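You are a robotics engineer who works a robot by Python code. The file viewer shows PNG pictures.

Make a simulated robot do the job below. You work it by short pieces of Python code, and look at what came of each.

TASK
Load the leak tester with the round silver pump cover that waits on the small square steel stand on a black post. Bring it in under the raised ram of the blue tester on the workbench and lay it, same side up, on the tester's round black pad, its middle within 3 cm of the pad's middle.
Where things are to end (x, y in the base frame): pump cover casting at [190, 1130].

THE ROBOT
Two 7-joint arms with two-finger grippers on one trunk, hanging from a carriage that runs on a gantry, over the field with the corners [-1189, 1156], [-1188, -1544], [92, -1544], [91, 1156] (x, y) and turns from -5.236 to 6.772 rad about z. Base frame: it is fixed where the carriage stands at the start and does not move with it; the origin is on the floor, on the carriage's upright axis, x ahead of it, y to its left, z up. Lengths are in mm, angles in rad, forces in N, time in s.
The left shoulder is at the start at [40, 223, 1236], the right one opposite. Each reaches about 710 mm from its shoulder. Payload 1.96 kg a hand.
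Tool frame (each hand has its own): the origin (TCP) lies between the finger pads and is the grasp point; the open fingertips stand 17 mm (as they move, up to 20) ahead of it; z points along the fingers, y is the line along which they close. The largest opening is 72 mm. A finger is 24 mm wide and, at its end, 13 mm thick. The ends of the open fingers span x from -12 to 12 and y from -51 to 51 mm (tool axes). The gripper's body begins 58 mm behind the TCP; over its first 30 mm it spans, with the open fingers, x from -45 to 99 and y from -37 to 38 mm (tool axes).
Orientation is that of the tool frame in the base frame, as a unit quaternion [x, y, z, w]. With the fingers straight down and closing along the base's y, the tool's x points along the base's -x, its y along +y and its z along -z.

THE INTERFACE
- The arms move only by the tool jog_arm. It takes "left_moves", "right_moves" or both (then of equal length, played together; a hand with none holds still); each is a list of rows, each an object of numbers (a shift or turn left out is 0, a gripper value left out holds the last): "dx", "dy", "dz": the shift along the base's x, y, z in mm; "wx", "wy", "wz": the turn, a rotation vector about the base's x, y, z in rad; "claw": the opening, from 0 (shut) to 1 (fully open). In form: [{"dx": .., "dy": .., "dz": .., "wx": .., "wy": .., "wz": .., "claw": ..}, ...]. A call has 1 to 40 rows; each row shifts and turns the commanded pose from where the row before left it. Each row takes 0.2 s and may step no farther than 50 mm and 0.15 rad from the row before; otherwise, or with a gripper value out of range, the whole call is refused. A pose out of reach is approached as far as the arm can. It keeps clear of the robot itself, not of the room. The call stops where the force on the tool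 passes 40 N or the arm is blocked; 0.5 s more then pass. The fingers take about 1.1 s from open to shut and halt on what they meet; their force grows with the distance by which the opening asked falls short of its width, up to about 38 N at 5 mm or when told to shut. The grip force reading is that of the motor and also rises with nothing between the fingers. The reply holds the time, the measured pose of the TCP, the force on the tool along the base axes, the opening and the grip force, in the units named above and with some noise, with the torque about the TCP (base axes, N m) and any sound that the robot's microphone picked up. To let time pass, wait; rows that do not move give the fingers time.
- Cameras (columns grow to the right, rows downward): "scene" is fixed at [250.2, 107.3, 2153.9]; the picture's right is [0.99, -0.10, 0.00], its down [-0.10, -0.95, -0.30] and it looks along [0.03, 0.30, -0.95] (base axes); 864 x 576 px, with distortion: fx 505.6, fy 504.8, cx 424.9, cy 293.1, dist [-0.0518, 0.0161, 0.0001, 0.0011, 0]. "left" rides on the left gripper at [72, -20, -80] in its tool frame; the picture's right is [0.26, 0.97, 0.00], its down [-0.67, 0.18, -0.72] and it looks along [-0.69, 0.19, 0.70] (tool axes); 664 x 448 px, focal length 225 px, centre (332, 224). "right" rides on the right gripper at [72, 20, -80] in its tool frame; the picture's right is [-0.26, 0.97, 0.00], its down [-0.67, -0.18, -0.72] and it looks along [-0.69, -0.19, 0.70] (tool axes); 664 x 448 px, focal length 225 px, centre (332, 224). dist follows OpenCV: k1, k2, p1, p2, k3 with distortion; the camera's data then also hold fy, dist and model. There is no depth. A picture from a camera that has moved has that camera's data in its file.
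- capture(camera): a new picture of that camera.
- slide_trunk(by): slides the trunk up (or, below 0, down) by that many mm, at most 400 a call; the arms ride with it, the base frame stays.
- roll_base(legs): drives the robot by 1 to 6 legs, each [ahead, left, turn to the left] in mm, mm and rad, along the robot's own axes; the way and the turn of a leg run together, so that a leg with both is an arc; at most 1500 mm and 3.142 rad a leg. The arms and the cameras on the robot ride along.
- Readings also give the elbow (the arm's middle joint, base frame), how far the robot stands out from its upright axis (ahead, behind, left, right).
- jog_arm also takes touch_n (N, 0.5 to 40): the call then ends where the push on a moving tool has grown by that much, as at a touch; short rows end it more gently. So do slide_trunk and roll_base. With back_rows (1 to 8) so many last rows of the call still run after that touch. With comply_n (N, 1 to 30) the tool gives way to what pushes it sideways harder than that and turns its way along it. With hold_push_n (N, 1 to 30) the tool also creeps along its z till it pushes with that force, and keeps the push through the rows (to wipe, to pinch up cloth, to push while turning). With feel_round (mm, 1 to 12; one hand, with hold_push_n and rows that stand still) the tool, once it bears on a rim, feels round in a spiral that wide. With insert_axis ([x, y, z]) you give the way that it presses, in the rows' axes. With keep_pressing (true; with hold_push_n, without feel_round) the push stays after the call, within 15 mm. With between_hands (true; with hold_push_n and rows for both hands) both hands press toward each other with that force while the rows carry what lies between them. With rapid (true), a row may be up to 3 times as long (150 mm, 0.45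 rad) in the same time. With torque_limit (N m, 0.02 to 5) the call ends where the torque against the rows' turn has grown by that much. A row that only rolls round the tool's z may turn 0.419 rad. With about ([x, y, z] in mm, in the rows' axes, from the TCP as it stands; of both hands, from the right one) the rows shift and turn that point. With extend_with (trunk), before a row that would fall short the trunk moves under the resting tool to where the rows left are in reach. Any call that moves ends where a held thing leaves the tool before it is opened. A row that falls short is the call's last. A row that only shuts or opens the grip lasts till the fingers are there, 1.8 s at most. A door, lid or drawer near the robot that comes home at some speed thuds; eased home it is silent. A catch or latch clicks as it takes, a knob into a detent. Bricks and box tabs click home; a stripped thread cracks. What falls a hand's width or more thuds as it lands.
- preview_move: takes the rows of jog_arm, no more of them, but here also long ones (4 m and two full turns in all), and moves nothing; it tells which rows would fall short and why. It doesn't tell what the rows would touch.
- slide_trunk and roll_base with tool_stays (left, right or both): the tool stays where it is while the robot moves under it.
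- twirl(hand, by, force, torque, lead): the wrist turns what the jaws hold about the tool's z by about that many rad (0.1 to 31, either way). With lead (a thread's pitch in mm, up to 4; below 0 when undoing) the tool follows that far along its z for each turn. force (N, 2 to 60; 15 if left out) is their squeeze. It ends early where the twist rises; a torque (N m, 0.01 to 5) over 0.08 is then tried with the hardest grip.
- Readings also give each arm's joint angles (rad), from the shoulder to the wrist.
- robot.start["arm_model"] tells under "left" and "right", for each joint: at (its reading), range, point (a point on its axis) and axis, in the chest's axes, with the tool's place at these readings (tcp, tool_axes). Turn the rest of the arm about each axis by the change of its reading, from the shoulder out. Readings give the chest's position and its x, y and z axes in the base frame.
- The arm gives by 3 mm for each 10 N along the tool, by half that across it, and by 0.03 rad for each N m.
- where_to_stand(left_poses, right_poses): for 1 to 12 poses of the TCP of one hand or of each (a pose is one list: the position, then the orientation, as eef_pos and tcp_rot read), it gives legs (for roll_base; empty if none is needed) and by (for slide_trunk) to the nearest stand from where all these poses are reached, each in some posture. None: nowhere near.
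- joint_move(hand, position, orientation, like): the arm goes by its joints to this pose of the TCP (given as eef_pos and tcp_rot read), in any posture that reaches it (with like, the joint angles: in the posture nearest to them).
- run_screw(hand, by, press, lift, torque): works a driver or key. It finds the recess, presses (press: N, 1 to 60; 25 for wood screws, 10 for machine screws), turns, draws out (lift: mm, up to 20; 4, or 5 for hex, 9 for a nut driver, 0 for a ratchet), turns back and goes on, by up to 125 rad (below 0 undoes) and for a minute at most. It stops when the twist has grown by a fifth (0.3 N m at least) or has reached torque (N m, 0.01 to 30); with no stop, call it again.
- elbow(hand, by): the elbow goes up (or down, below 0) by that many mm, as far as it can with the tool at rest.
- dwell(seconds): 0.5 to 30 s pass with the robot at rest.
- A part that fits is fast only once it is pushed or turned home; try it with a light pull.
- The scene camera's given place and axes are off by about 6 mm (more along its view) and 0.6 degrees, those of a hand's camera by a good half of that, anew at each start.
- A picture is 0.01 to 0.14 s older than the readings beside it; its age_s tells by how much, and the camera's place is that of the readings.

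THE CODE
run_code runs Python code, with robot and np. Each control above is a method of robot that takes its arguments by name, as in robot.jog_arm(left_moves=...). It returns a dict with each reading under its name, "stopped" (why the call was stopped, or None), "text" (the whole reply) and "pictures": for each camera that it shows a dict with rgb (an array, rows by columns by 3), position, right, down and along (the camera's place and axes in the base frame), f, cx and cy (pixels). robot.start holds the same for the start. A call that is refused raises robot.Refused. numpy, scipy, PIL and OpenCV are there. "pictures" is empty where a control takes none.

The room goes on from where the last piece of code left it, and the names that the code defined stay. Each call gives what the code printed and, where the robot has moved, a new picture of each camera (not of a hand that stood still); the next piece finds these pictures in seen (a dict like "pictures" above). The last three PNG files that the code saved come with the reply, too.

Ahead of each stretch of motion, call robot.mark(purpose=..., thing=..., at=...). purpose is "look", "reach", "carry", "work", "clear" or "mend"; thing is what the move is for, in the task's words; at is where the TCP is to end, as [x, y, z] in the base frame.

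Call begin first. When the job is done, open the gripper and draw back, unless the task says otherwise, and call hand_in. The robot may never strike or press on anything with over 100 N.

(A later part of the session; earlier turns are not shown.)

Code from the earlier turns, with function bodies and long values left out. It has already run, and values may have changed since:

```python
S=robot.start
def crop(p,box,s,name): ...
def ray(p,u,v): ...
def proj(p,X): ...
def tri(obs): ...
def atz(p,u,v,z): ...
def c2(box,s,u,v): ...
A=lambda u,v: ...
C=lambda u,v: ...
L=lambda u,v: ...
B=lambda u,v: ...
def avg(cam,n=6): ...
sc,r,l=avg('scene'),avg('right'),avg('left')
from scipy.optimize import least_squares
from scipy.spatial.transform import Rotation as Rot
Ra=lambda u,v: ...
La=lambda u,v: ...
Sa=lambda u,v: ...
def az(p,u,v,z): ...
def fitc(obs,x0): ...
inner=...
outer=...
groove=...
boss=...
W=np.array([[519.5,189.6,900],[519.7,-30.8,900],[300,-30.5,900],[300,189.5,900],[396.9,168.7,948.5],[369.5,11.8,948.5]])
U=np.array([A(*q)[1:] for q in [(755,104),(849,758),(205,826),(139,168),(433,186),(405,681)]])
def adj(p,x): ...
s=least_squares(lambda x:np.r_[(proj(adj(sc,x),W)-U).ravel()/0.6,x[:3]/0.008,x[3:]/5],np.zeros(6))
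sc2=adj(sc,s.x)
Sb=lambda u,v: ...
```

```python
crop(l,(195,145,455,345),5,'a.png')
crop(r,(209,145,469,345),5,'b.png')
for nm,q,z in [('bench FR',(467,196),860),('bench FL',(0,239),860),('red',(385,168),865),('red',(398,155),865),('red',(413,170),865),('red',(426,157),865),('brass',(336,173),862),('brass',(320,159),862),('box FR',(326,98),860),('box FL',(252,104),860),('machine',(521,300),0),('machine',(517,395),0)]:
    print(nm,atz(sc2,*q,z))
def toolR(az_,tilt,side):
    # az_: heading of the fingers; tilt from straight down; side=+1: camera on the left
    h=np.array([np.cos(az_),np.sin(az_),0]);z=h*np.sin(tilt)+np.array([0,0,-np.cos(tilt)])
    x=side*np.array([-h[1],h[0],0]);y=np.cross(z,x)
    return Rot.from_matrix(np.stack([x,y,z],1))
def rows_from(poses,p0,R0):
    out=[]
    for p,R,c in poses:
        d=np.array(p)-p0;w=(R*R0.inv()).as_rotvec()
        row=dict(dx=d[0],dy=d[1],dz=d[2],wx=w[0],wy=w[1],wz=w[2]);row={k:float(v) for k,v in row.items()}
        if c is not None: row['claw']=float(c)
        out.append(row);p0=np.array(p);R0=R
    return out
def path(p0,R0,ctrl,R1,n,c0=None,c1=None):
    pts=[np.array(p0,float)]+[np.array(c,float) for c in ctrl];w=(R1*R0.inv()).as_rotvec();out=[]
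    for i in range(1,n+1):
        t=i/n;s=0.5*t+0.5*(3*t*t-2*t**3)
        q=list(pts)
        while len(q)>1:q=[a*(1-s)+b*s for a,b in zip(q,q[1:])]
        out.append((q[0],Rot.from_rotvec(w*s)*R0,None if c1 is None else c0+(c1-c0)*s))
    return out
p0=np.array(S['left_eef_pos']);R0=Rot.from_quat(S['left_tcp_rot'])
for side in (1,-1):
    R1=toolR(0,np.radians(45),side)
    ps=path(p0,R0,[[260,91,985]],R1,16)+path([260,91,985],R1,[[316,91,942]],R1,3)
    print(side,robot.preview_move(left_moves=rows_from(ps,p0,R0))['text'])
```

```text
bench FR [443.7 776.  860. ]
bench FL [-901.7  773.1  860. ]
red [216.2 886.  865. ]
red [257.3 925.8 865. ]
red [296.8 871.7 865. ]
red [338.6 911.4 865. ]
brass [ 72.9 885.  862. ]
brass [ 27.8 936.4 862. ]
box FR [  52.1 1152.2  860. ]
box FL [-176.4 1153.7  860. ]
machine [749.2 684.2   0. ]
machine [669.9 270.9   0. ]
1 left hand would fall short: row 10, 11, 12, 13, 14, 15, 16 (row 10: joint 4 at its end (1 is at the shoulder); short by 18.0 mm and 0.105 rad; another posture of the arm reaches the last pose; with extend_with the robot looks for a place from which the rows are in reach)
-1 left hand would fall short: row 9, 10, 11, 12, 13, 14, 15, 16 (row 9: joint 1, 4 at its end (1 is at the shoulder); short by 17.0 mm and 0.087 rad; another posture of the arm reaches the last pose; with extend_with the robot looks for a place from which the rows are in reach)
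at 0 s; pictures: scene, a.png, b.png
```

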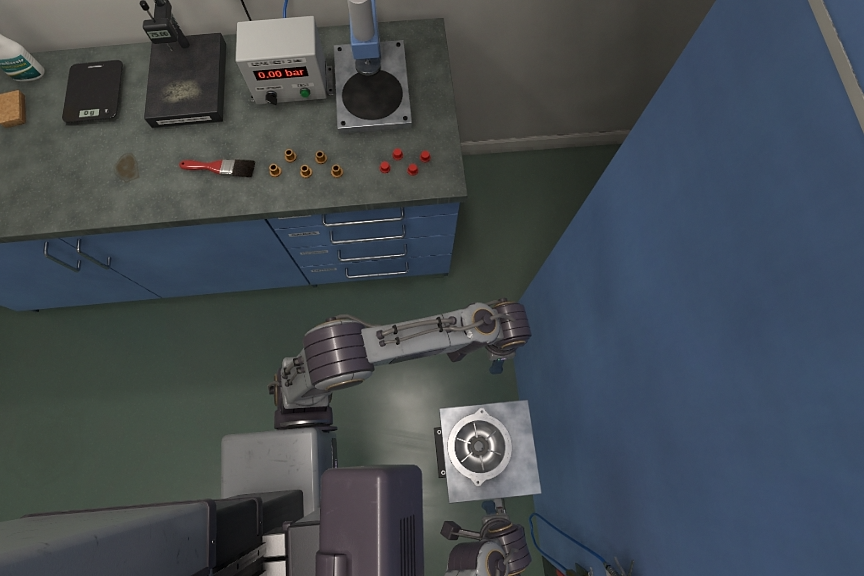

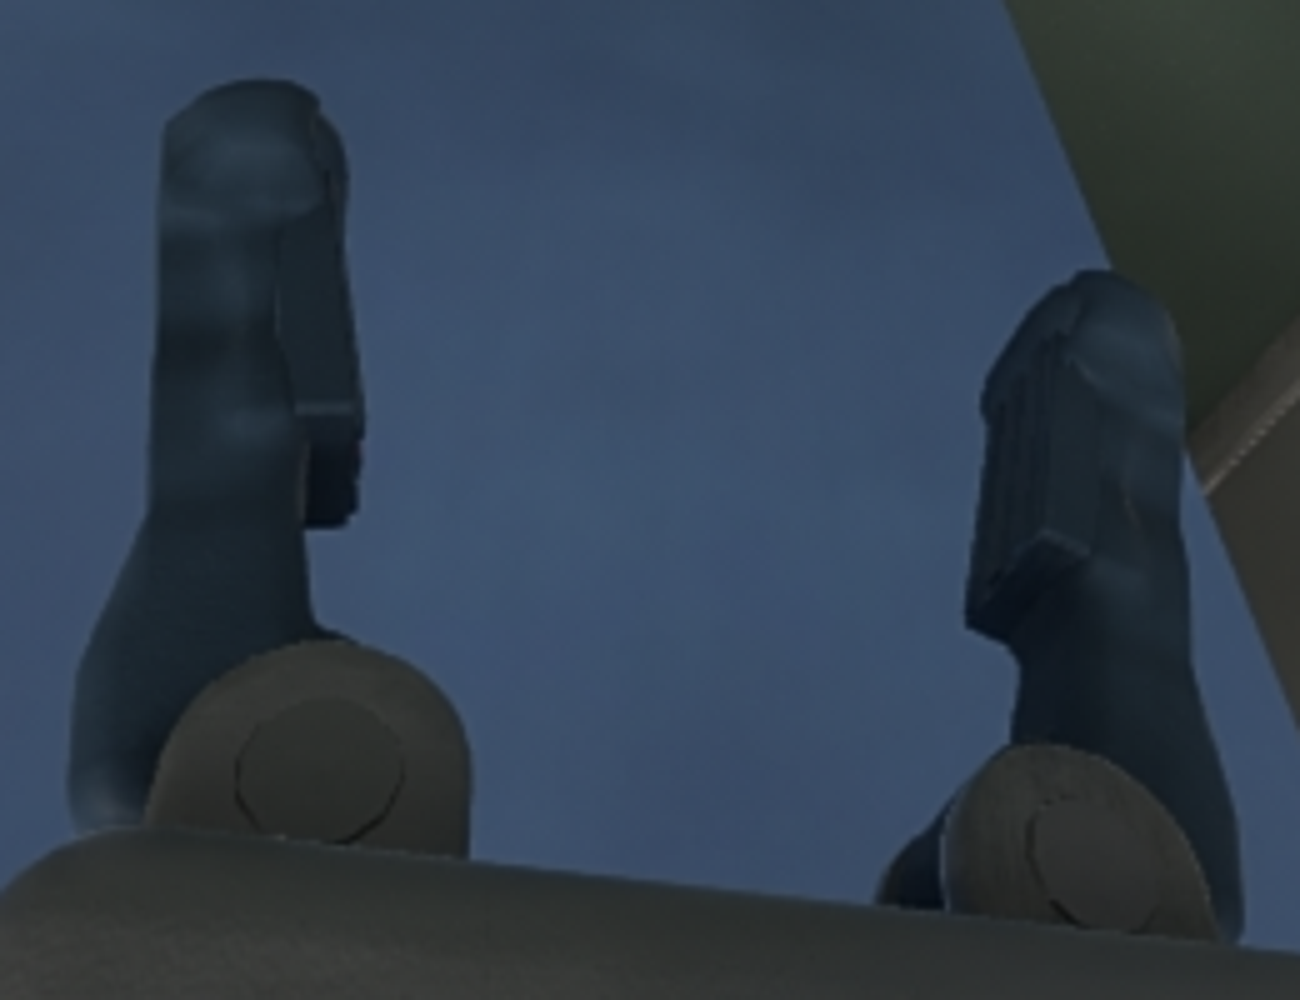

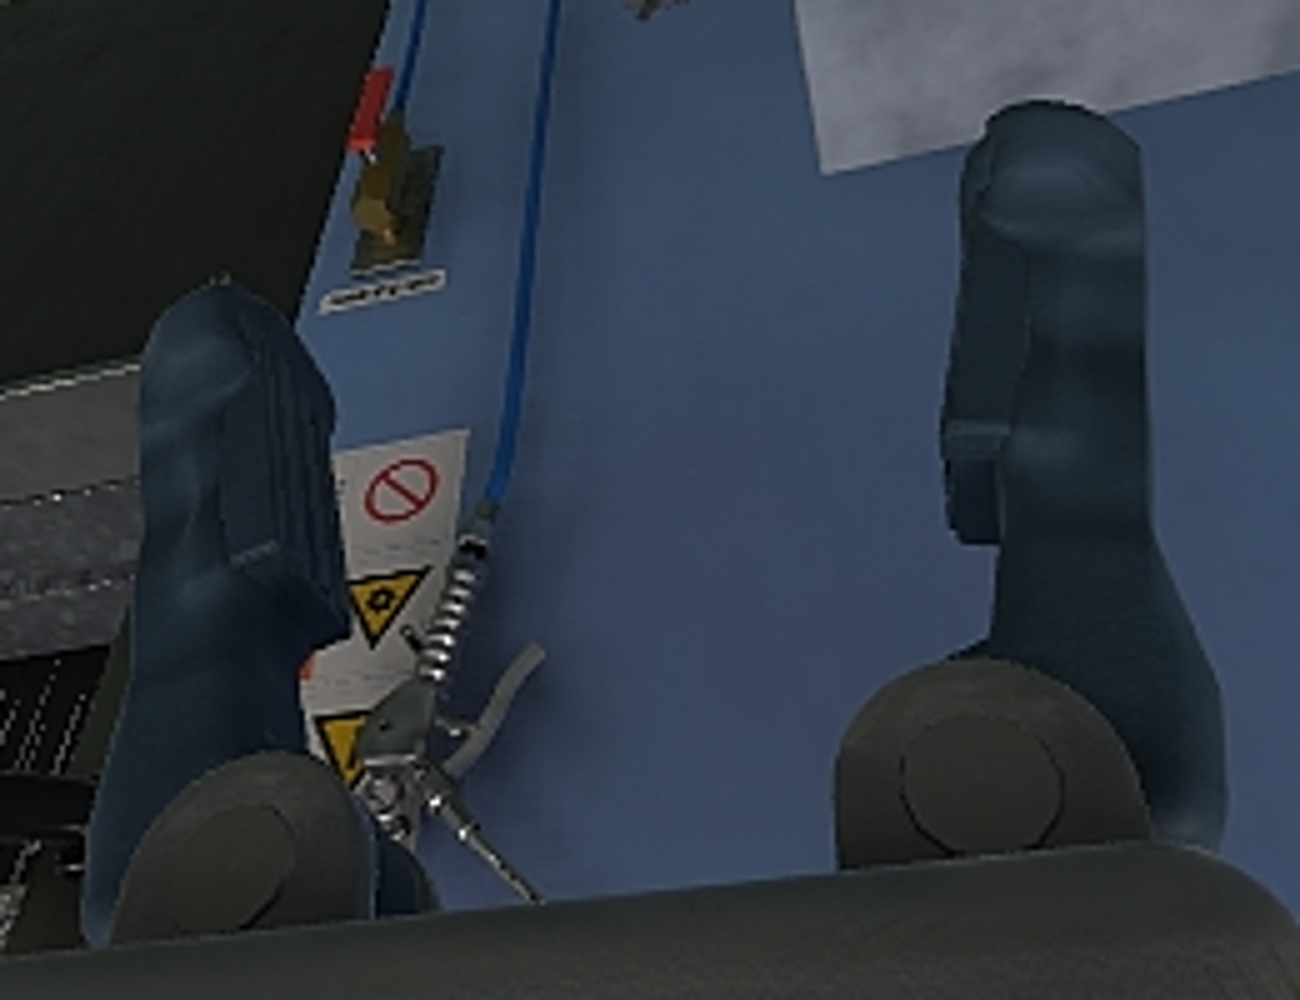

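```python
def intool(p,pos,q):
    Rm=Rot.from_quat(q).as_matrix();o=dict(p)
    o['position']=Rm.T@(p['position']-np.array(pos))
    for k in ('right','down','along'):o[k]=Rm.T@p[k]
    return o
lt=intool(l,S['left_eef_pos'],S['left_tcp_rot']);rt=intool(r,S['right_eef_pos'],S['right_tcp_rot'])
fl=lambda u,v:(lt,)+c2((195,145),5,u,v);fr=lambda u,v:(rt,)+c2((209,145),5,u,v)
print('pad back corner',tri([fl(355,405),fr(275,545)]),tri([fl(1047,533),fr(950,425)]))
print('pad back far',tri([fl(350,520),fr(345,635)]),'tip',tri([fl(300,85),fr(225,285)]))
M=S['arm_model']['left']
def fk(q,M=M):
    Rm=np.eye(3);t=np.zeros(3);pts=[]
    for a,p,q0,qi in zip(M['axis'],M['point'],M['at'],q):
        a=np.array(a)/np.linalg.norm(a);p=np.array(p);pts.append(Rm@p+t)
        Ri=Rot.from_rotvec(a*(qi-q0)).as_matrix();t=Rm@(p-Ri@p)+t;Rm=Rm@Ri
    return Rm@np.array(M['tcp'])+t,Rm@np.array(M['tool_axes']).T,np.array(pts)
q=np.array(M['at']);q[3]=2.513;pts=fk(q)[2];print('min wrist dist',np.linalg.norm(pts[5]-pts[1]))
sh=np.array([40,223,1236])
for side in (1,-1):
  for tilt in (45,):
    R1=toolR(0,np.radians(tilt),side)
    ps=path(p0,R0,[[400,274,1090],[300,200,965],[250,91,965]],R1,18)+path([250,91,965],R1,[[316,91,942]],R1,3)
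    print([int(np.linalg.norm(p-173*R.as_matrix()[:,2]-sh)) for p,R,c in ps])
    print(side,robot.preview_move(left_moves=rows_from(ps,p0,R0))['text'])
    print(robot.where_to_stand(left_poses=[[250,91,965]+list(R1.as_quat()),[316,91,942]+list(R1.as_quat()),[316,91,1010]+list(R1.as_quat())])['text'])
pr0=np.array(S['right_eef_pos']);Rr0=Rot.from_quat(S['right_tcp_rot'])
for side in (1,-1):
  for az_ in (5,65):
    R1=toolR(np.radians(az_),np.radians(45),side);h=np.array([np.cos(np.radians(az_)),np.sin(np.radians(az_)),0])
    g=np.array([383,91,942])-67*h;pg=g-60*h+[0,0,30]
    ps=path(pr0,Rr0,[pg],R1,18)+path(pg,R1,[g],R1,3)
    print('right',side,az_,robot.preview_move(right_moves=rows_from(ps,pr0,Rr0))['text'])
```

```text
pad back corner (array([  4.1, -28.7, -20. ]), [0.6, 0.6]) (array([  7. ,  28.7, -22.5]), [0.3, 0.3])
pad back far (array([ -9.3, -28.1, -21. ]), [0.6, 0.6]) tip (array([  7.9, -41.1,  15. ]), [0.9, 0.9])
min wrist dist 218.24493605023392
[384, 373, 359, 342, 323, 303, 282, 261, 242, 227, 215, 208, 205, 205, 207, 210, 214, 217, 230, 250, 265]
1 left hand would fall short: row 11, 12, 13, 14, 15, 16, 17, 18 (row 11: joint 4 at its end (1 is at the shoulder); short by 8.0 mm and 0.035 rad; another posture of the arm reaches the last pose; with extend_with the robot looks for a place from which the rows are in reach)
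legs: []
by: 0.0
[385, 375, 362, 346, 328, 308, 286, 264, 242, 223, 208, 198, 193, 193, 197, 203, 210, 217, 230, 250, 265]
-1 left hand would fall short: row 11, 12, 13, 14, 15, 16, 17, 18 (row 11: joint 4 at its end (1 is at the shoulder); short by 18.0 mm and 0.087 rad; another posture of the arm reaches the last pose; with extend_with the robot looks for a place from which the rows are in reach)
legs: []
by: 0.0
right 1 5 right hand would fall short: row 12, 13, 14, 15, 16, 17, 18 (row 12: the arm would meet the robot's body; short by 5.0 mm and 0.035 rad; another posture of the arm reaches the last pose; with extend_with the robot looks for a place from which the rows are in reach)
right 1 65 every row is in reach
right -1 5 right hand would fall short: row 13, 14, 15, 16, 17, 18 (row 13: joint 2, 5 at its end (1 is at the shoulder); short by 18.0 mm and 0.122 rad; another posture of the arm reaches the last pose; with extend_with the robot looks for a place from which the rows are in reach)
right -1 65 every row is in reach
at 0 s; pictures: scene
```

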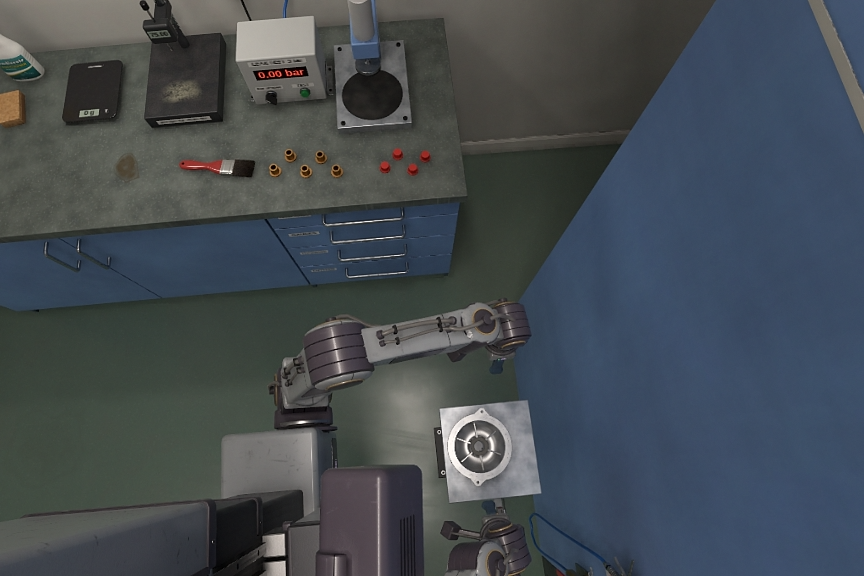

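```python
cc=np.array([383,91.])
for nm,o in [('36',[Ra(785,715),La(897,410)]),('-25',[Ra(450,825),La(590,350)]),('96 in',[Ra(822,410),La(800,68)])]:
    X,e=tri(o);print(nm,X,e,np.linalg.norm(X[:2]-cc).round(1),np.degrees(np.arctan2(*(X[:2]-cc)[::-1])).round(1))
def onplane(o,ang):
    oo,d=ray(*o);a=np.radians(ang);n=np.array([-np.sin(a),np.cos(a),0]);t=((np.r_[cc,0]-oo)@n)/(d@n);X=oo+t*d
    return round(float((X[:2]-cc)@[np.cos(a),np.sin(a)]),1),round(float(X[2]),1)
print('rib155 foot',[onplane(Ra(*q),156) for q in [(680,262),(720,180),(770,90),(820,10)]],'top',[onplane(Ra(*q),155) for q in [(730,305),(870,5)]])
print('rib-25 foot',[onplane(Ra(*q),-26) for q in [(510,605),(475,690),(450,760),(440,815)]],'top',[onplane(Ra(*q),-25) for q in [(555,645),(450,825)]])
def wpath(p0,R0,p1,R1,bulge,n,c0,c1):
    w0=p0-173*R0.as_matrix()[:,2];w1=np.array(p1)-173*R1.as_matrix()[:,2]
    return [(w+173*R.as_matrix()[:,2],R,c) for w,R,c in path(w0,R0,[(w0+w1)/2+bulge,w1],R1,n,c0,c1)]
AZ=np.radians(4);R1=toolR(AZ,np.radians(38),1);h=np.array([np.cos(AZ),np.sin(AZ),0])
pre=np.r_[cc,970]-112*h;g=np.r_[cc,941]-67*h
ps=wpath(p0,R0,pre,R1,np.array([45,-10,-25]),16,1,0.55)
for p,R,c in ps: print(p.round(),int(np.linalg.norm(p-173*R.as_matrix()[:,2]-sh)))
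rest=path(pre,R1,[g],R1,3)+path(g,R1,[g+[0,0,40]],R1,2)
print(robot.preview_move(left_moves=rows_from(ps+rest,p0,R0))['text'])
rows=rows_from(ps,p0,R0)
print(max(np.linalg.norm([w['dx'],w['dy'],w['dz']]) for w in rows),max(np.linalg.norm([w['wx'],w['wy'],w['wz']]) for w in rows))
```

```text
36 [427.7 121.9 924.3] [1.4, 1.4] 54.3 34.7
-25 [432.7  67.4 923.9] [1.0, 1.0] 55.0 -25.4
96 in [380.2 113.5 932. ] [0.7, 0.7] 22.7 97.1
rib155 foot [(22.9, 908.6), (32.6, 908.9), (42.6, 910.9), (50.9, 914.1)] top [(20.1, 928.1), (51.7, 924.6)]
rib-25 foot [(24.3, 907.9), (37.3, 910.6), (48.1, 914.3), (55.6, 920.7)] top [(25.0, 928.1), (55.9, 924.0)]
[ 398.  269. 1200.] 382
[ 395.  263. 1185.] 369
[ 391.  255. 1168.] 354
[ 387.  246. 1149.] 337
[ 381.  236. 1129.] 320
[ 375.  224. 1110.] 302
[ 368.  211. 1090.] 286
[ 359.  196. 1071.] 270
[ 350.  181. 1053.] 256
[ 339.  165. 1036.] 245
[ 327.  149. 1021.] 237
[ 315.  133. 1007.] 232
[303. 118. 995.] 229
[291. 105. 985.] 229
[280.  93. 976.] 230
[271.  83. 970.] 232
every row is in reach
25.501756005063772 0.1255951117203056
at 0 s; pictures: scene
```

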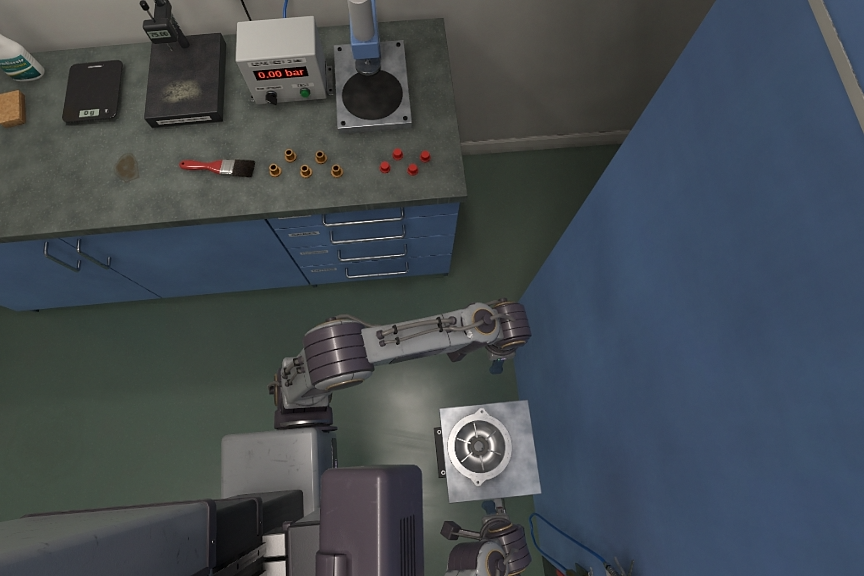

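```python
robot.mark(purpose="reach",thing="round silver pump cover",at=[float(v) for v in g])
res=robot.jog_arm(left_moves=rows)
print(res['text'])
cmdp,cmdR=pre.copy(),R1
```

```text
time: 4.3
left_eef_pos: [272.7, 81.8, 971.6]
left_tcp_rot: [0.644, 0.693, 0.238, 0.22]
left_contact_force: [0.4, 0.3, 0.4]
left_torque: [-0.01, 0.0, 0.03]
left_gripper_width: 39.9
left_grip_force: 0.2
left_joint angles: [2.002, -0.408, 0.925, 2.424, 1.37, 0.508, -0.236]
left_elbow: [256.4, 97.7, 1319.0]
right_eef_pos: [362.1, -62.0, 1142.6]
right_tcp_rot: [0.0, 1.0, 0.0, -0.001]
right_contact_force: [0.2, -0.6, -0.3]
right_torque: [-0.01, 0.0, -0.05]
right_gripper_width: 71.9
right_grip_force: 0.1
right_joint angles: [2.608, 0.033, 0.752, 1.805, 0.599, -0.855, 0.192]
right_elbow: [191.1, -213.4, 1450.3]
left joints allow a turn about the tool's z of: [2.618, -3.142]
trunk travel left (down, up): [-559.0, 281.0]
robot x, y, heading: [-0.3, -2.1, 0.001]
stands out: [408.0, 94.0, 290.0, 287.0]
chest position: [0.0, 1.0, 1235.5]
chest axes: [[1.0, 0.0, 0.0], [0.0, 1.0, 0.0], [0.0, 0.0, 1.0]]
at 4 s; pictures: scene, left
```

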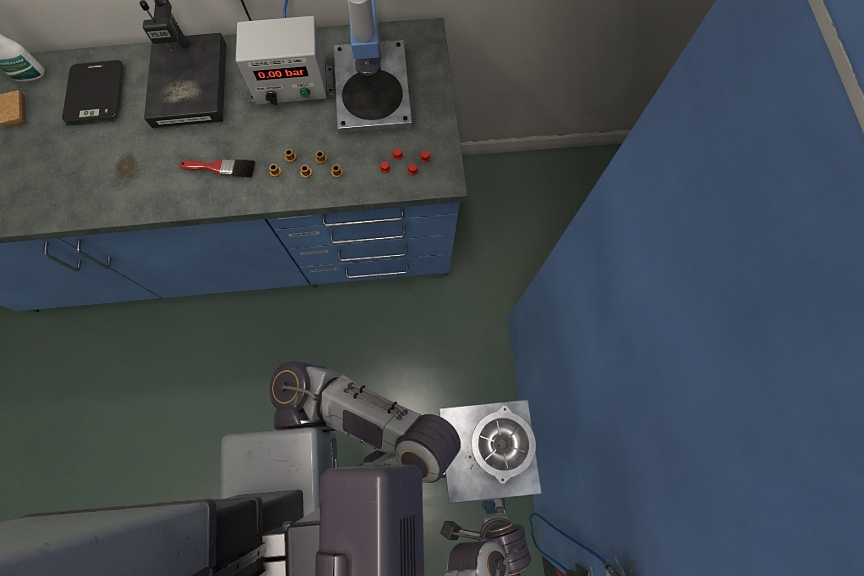

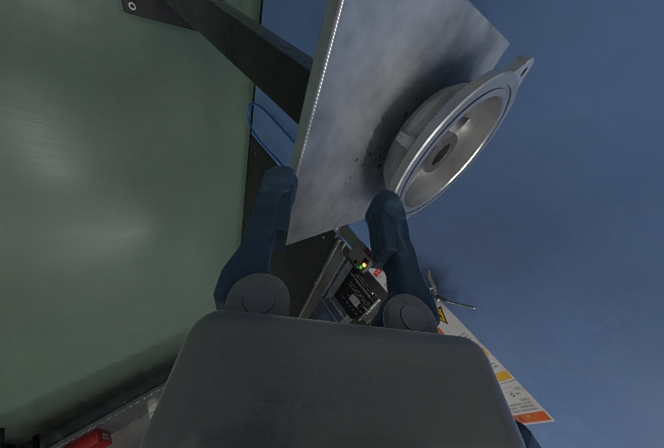

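```python
l1=seen['left'];s1=adj(seen['scene'],s.x);r1=robot.capture(camera='right')['pictures']['right']
crop(l1,(340,40,550,240),6,'a.png')
crop(r1,(350,20,570,190),6,'b.png')
crop(s1,(420,385,560,515),7,'c.png')
print(res['stopped'],{a:b for a,b in l1.items() if a!='rgb'})
```

```text
None {'position': array([ 202.5,  147. , 1022.2]), 'right': array([0.7413, 0.3176, 0.5913]), 'down': array([-0.2436, -0.6936,  0.6779]), 'along': array([ 0.6255, -0.6465, -0.4367]), 'f': 225.4, 'cx': 332.0, 'cy': 224.0, 'age_s': 0.02}
at 4 s; pictures: a.png, b.png, c.png
```

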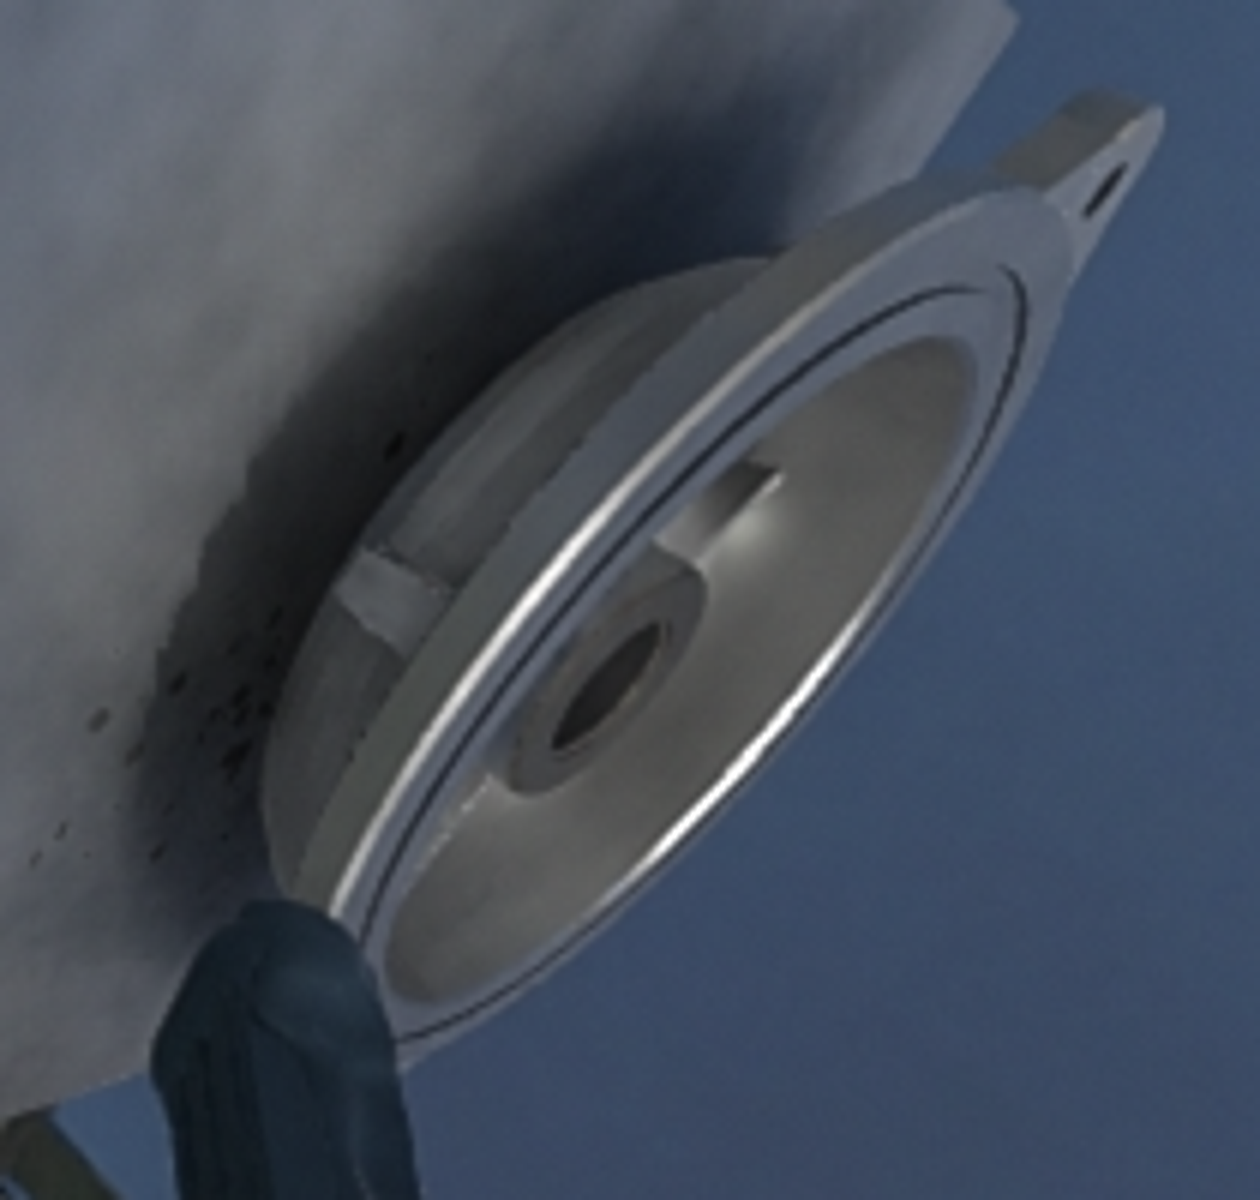

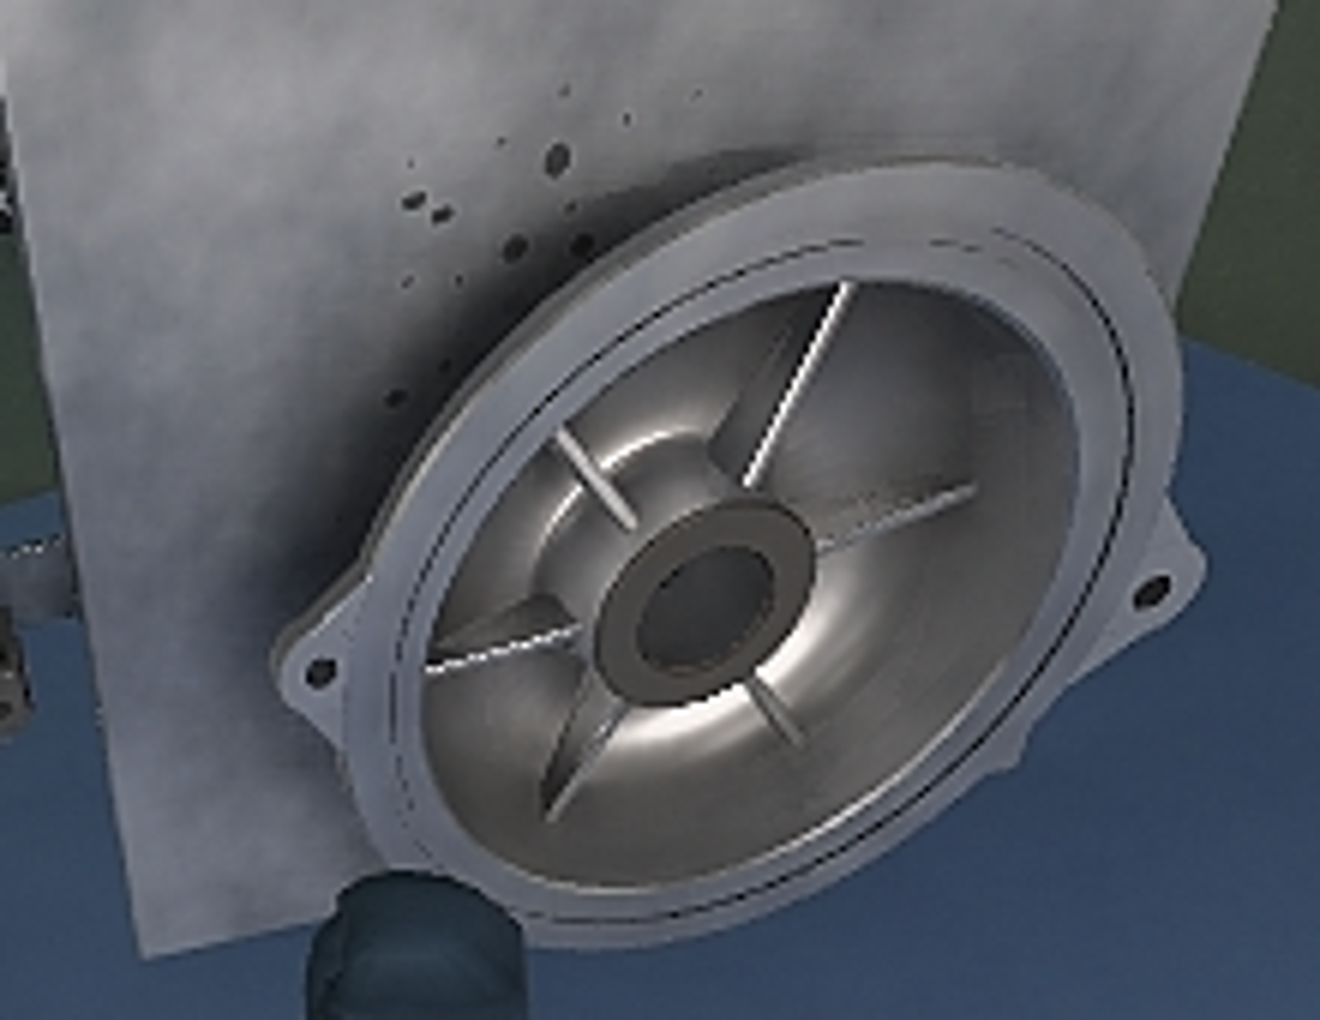

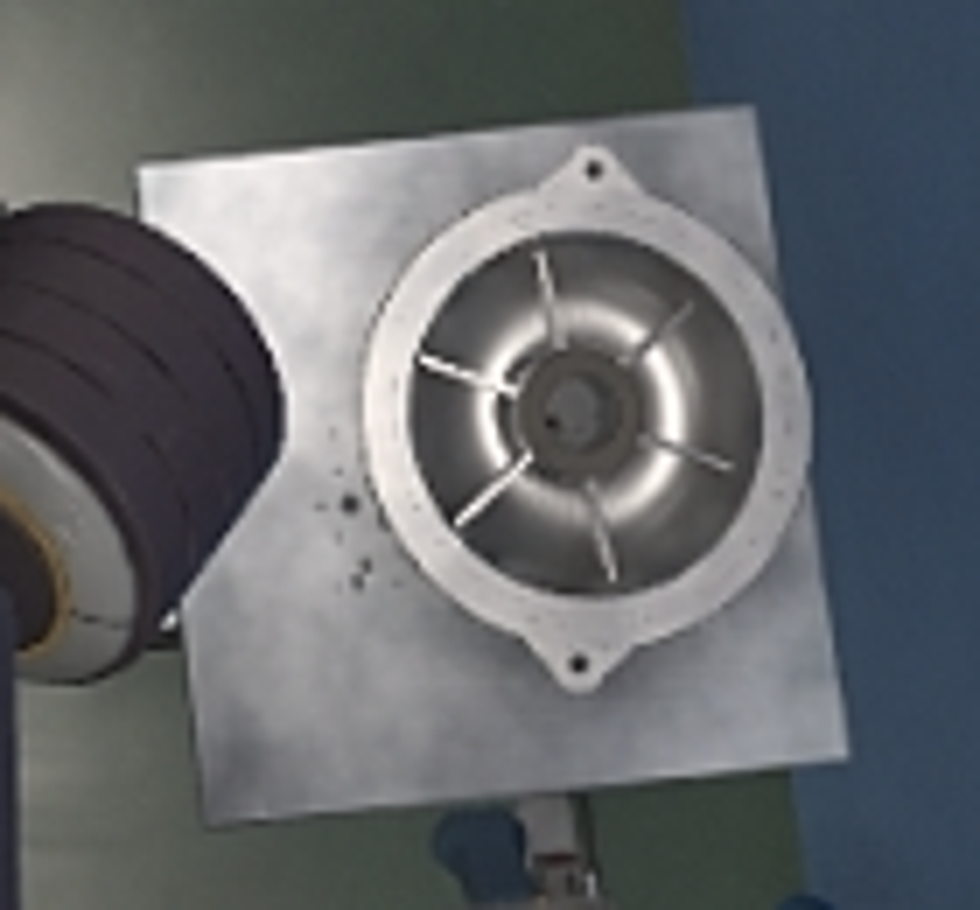

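```python
Lb=lambda u,v:(l1,)+c2((340,40),6,u,v);Rb=lambda u,v:(r1,)+c2((350,20),6,u,v);Sc=lambda u,v:(s1,)+c2((420,385),7,u,v)
print('ear',tri([Lb(1105,190),Rb(1151,592),Sc(595,169)]),tri([Rb(320,673),Sc(579,663)]))
inner=[Rb(*q) for q in [(850,280),(1000,312),(1080,460),(1020,650),(850,805),(620,888),(470,830),(422,690),(470,535),(650,355)]]+[Lb(*q) for q in [(940,335),(977,390),(900,560),(760,745),(600,895),(430,1003),(385,965),(450,810),(650,540),(800,405)]]
print('inner',fitc(inner,[438,91,948,59]))
groove=[Rb(*q) for q in [(860,242),(1050,255),(1132,420),(1060,660),(850,845),(610,921),(400,780),(410,600),(540,410),(700,290)]]+[Lb(*q) for q in [(950,287),(1025,320),(950,505),(600,925),(410,1040),(370,930),(540,650),(750,405)]]
print('groove',fitc(groove,[438,91,948,65]))
print('stand corners L',atz(l1,509.5,42.5,900),atz(l1,286,245,900),atz(l1,341,0,900),atz(l1,302,150,900))
c1=fitc(inner,[438,91,948,59])[0][:2]
def oncyl(o,R):
    oo,d=ray(*o);q=oo[:2]-c1;a=d[:2]@d[:2];b=q@d[:2];D=b*b-a*(q@q-R*R)
    if D<0:return None
    X=oo+d*(-b-np.sqrt(D))/a;return round(float(X[2]),1),round(float(np.degrees(np.arctan2(*(X[:2]-c1)[::-1]))))
print('flange top edge',[oncyl(Lb(*q),74.5) for q in [(340,905),(440,730),(560,560),(700,400),(850,265)]])
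print('flange low edge',[oncyl(Lb(*q),74.5) for q in [(300,870),(365,730),(460,595),(600,430),(770,268)]])
print('patch',[oncyl(Lb(*q),62) for q in [(440,590),(405,655),(370,550),(335,595)]])
import matplotlib;matplotlib.use('Agg');import matplotlib.pyplot as plt
plt.figure(figsize=(8,6))
for q in [(760,257),(680,265),(600,297),(500,380),(400,490),(330,590),(280,690),(260,790),(275,870)]:
    oo,d=ray(*Lb(*q));X=oo+np.linspace(150,400,200)[:,None]*d;plt.plot(np.linalg.norm(X[:,:2]-c1,axis=1),X[:,2])
plt.xlim(20,90);plt.ylim(895,955);plt.gca().set_aspect(1);plt.grid();plt.savefig('b.png')
crop(l1,(195,145,455,345),5,'a.png')
```

```text
ear (array([451. , 166.1, 953. ]), [2.7, 0.9, 2.9]) (array([425.9,  12.1, 948.6]), [1.1, 1.1])
inner (array([435.9,  87.6, 953.6,  57.8]), np.float64(3.7))
groove (array([436.8,  87.5, 954.4,  65.4]), np.float64(2.8))
stand corners L [534.7 185.3 900. ] [314.1 -44.9 900. ] [303.4 153.2 900. ] [303.   70.7 900. ]
flange top edge [(953.0, -160), (953.7, 178), (953.2, 161), (953.0, 145), (953.0, 128)]
flange low edge [(945.1, -160), (944.9, -178), (945.8, 167), (946.5, 150), (946.9, 132)]
patch [(937.3, 168), (938.3, 176), (925.5, 169), (924.5, 176)]
Traceback (most recent call last):
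  File "code11", line 17, in <module>
    import matplotlib;matplotlib.use('Agg');import matplotlib.pyplot as plt
    ^^^^^^^^^^^^^^^^^
ModuleNotFoundError: No module named 'matplotlib'
at 4 s; pictures: none, as the robot has not moved
```

```python
crop(l1,(195,145,455,345),5,'a.png')
crop(l1,(260,0,540,260),5,'b.png')
Rl0=Rot.from_quat(S['left_tcp_rot']);Rl1=Rot.from_quat(res['left_tcp_rot']);Rr=Rot.from_quat(S['right_tcp_rot'])
def mnt(p,Rt,m,e=np.zeros(6)): return adj(p,np.r_[Rt.apply(m[:3]),Rt.apply(m[3:])]+e)
uv=lambda F,qs:[F(*q)[1:] for q in qs]
OB=dict(
 r0=dict(inner=uv(Ra,[(680,2),(460,192),(283,600),(540,908),(800,828),(1000,665),(1196,220),(1120,5)]),groove=uv(Ra,[(598,2),(400,205),(290,400),(248,580),(290,845),(530,957),(800,870),(1050,670),(1200,430),(1268,170),(1245,5)]),e1=Ra(1277,450)[1:],e2=Ra(148,560)[1:],k={0:C(719,591)[1:],1:C(134,718)[1:],2:C(26,28)[1:]}),
 l0=dict(inner=uv(La,[(975,0),(1002,180),(960,380),(770,490),(600,440),(450,325)]),groove=uv(La,[(1015,5),(1033,240),(965,440),(790,542),(600,490),(400,345),(250,160),(162,5)]),e1=La(1122,316)[1:],k={0:L(893,652)[1:],1:L(177,468)[1:]}),
 s0=dict(e1=A(433,186)[1:],e2=A(405,681)[1:],k={0:A(755,104)[1:],1:A(849,758)[1:],2:A(205,826)[1:],3:A(139,168)[1:]}),
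 r1=dict(inner=uv(Rb,[(850,280),(1000,312),(1080,460),(850,805),(620,888),(422,690),(650,355)]),groove=uv(Rb,[(860,242),(1050,255),(1132,420),(1060,660),(850,845),(610,921),(400,780),(410,600),(540,410),(700,290)]),e1=Rb(1151,592)[1:],e2=Rb(320,673)[1:],k={1:Rb(143,960)[1:]}),
 l1=dict(inner=uv(Lb,[(940,335),(977,390),(760,745),(430,1003),(385,965),(650,540)]),groove=uv(Lb,[(950,287),(1025,320),(950,505),(600,925),(410,1040),(370,930),(540,650),(750,405)]),e1=Lb(1105,190)[1:],k={0:Lb(1018,16)[1:]}),
 s1=dict(e1=Sc(595,169)[1:],e2=Sc(579,663)[1:],k={}))
def unpack(x):
    cams=dict(r0=mnt(r,Rr,x[0:6]),r1=mnt(r,Rr,x[0:6]),l0=mnt(l,Rl0,x[6:12]),l1=mnt(l1,Rl1,x[6:12],x[18:24]),s0=adj(sc,x[12:18]),s1=adj(sc,x[12:18]))
    return cams
def resid(x):
    cams=unpack(x);sx,sy,sz,sw,zt,ri,rg,re,ze=x[24:33];out=[]
    for k,o in OB.items():
        p=cams[k];cx,cy,a=x[33:36] if k[1]=='0' else x[36:39]
        for nm,rr,zz in (('inner',ri,zt),('groove',rg,zt)):
            if nm in o:
                t=np.linspace(0,2*np.pi,721);P=proj(p,np.stack([cx+rr*np.cos(t),cy+rr*np.sin(t),zz+0*t],1))
                for q in o[nm]:
                    i=np.argmin(np.linalg.norm(P[:-1]-q,axis=1));tt=P[i+1]-P[i];tt/=np.linalg.norm(tt);dd=np.array(q)-P[i];out.append((tt[0]*dd[1]-tt[1]*dd[0])/0.8)
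        for nm,sg in (('e1',1),('e2',-1)):
            if nm in o: out+=list((proj(p,[cx+sg*re*np.cos(a),cy+sg*re*np.sin(a),ze])[0]-o[nm])/0.4)
        for i,q in o['k'].items():
            d=[(1,1),(1,-1),(-1,-1),(-1,1)][i];out+=list((proj(p,[sx+d[0]*sw,sy+d[1]*sw,sz])[0]-q)/0.5)
    sig=np.r_[[.005]*3,[2.5]*3,[.005]*3,[2.5]*3,[.008]*3,[5]*3,[.002]*3,[.7]*3]
    return np.r_[out,x[:24]/sig,(ze-zt)/0.7]
x0=np.r_[np.zeros(24),410,80,900,110,949,59,65,80,949,383,91,1.4,438,90,1.4]
bs=least_squares(resid,x0,loss='soft_l1',x_scale=np.r_[np.tile(np.r_[[.005]*3,[2.5]*3],4),[1]*9,1,1,.01,1,1,.01]);X=bs.x
np.set_printoptions(suppress=True,precision=3,linewidth=160)
print(X[:24].reshape(4,6));print(X[24:]);print(np.abs(bs.fun).max(),bs.fun.std())
print(np.sqrt(np.diag(np.linalg.inv(bs.jac.T@bs.jac)))[24:])
l1c=unpack(X)['l1'];c1=X[36:38];Lc=lambda u,v:(l1c,)+c2((340,40),6,u,v)
print('flange top edge',[oncyl(Lc(*q),74.5) for q in [(340,905),(440,730),(560,560),(700,400),(850,265)]])
print('flange low edge',[oncyl(Lc(*q),74.5) for q in [(300,870),(365,730),(460,595),(600,430),(770,268)]])
for z in (935,930,925,920,915,910,905):
    print(z,[round(float(np.linalg.norm(az(*Lc(*q),z)[:2]-c1)),1) for q in [(760,257),(680,265),(600,297),(500,380),(400,490),(330,590),(280,690),(260,790),(275,870)]])
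```

```text
[[ 0.001 -0.     0.002  4.656  0.491  0.59 ]
 [ 0.002 -0.002 -0.001  3.353 -2.648  1.021]
 [-0.01  -0.003  0.007 -0.231 -3.368  2.934]
 [-0.    -0.     0.     0.075  0.288  0.054]]
[405.77   77.948 903.343 108.431 951.629  58.46   65.496  78.822 950.85  378.495  89.24    1.39  433.769  89.046   1.403]
2.450478116803923 0.8941117639360562
[1.576 1.244 0.816 0.522 0.012 0.328 0.351 0.393 0.388 1.382 1.119 0.004 1.486 1.177 0.005]
flange top edge [(951.1, -162), (951.3, 176), (950.5, 159), (949.9, 143), (949.5, 126)]
flange low edge [(943.3, -162), (942.6, -180), (943.2, 166), (943.6, 149), (943.4, 129)]
935 [65.7, 73.8, 80.3, 84.2, 86.7, 87.1, 85.2, 78.6, 68.2]
930 [60.7, 66.6, 72.2, 75.4, 77.7, 78.2, 76.6, 70.6, 62.2]
925 [57.8, 60.5, 64.6, 66.8, 68.6, 69.2, 68.1, 63.3, 58.0]
920 [57.2, 55.9, 57.8, 58.4, 59.6, 60.3, 59.8, 56.9, 55.9]
915 [59.0, 53.1, 52.0, 50.4, 50.6, 51.4, 52.0, 51.8, 56.0]
910 [63.1, 52.4, 47.6, 43.0, 41.6, 42.6, 44.8, 48.3, 58.5]
905 [69.0, 53.9, 45.1, 36.5, 32.7, 34.0, 38.6, 46.8, 63.0]
at 4 s; pictures: a.png, b.png
```

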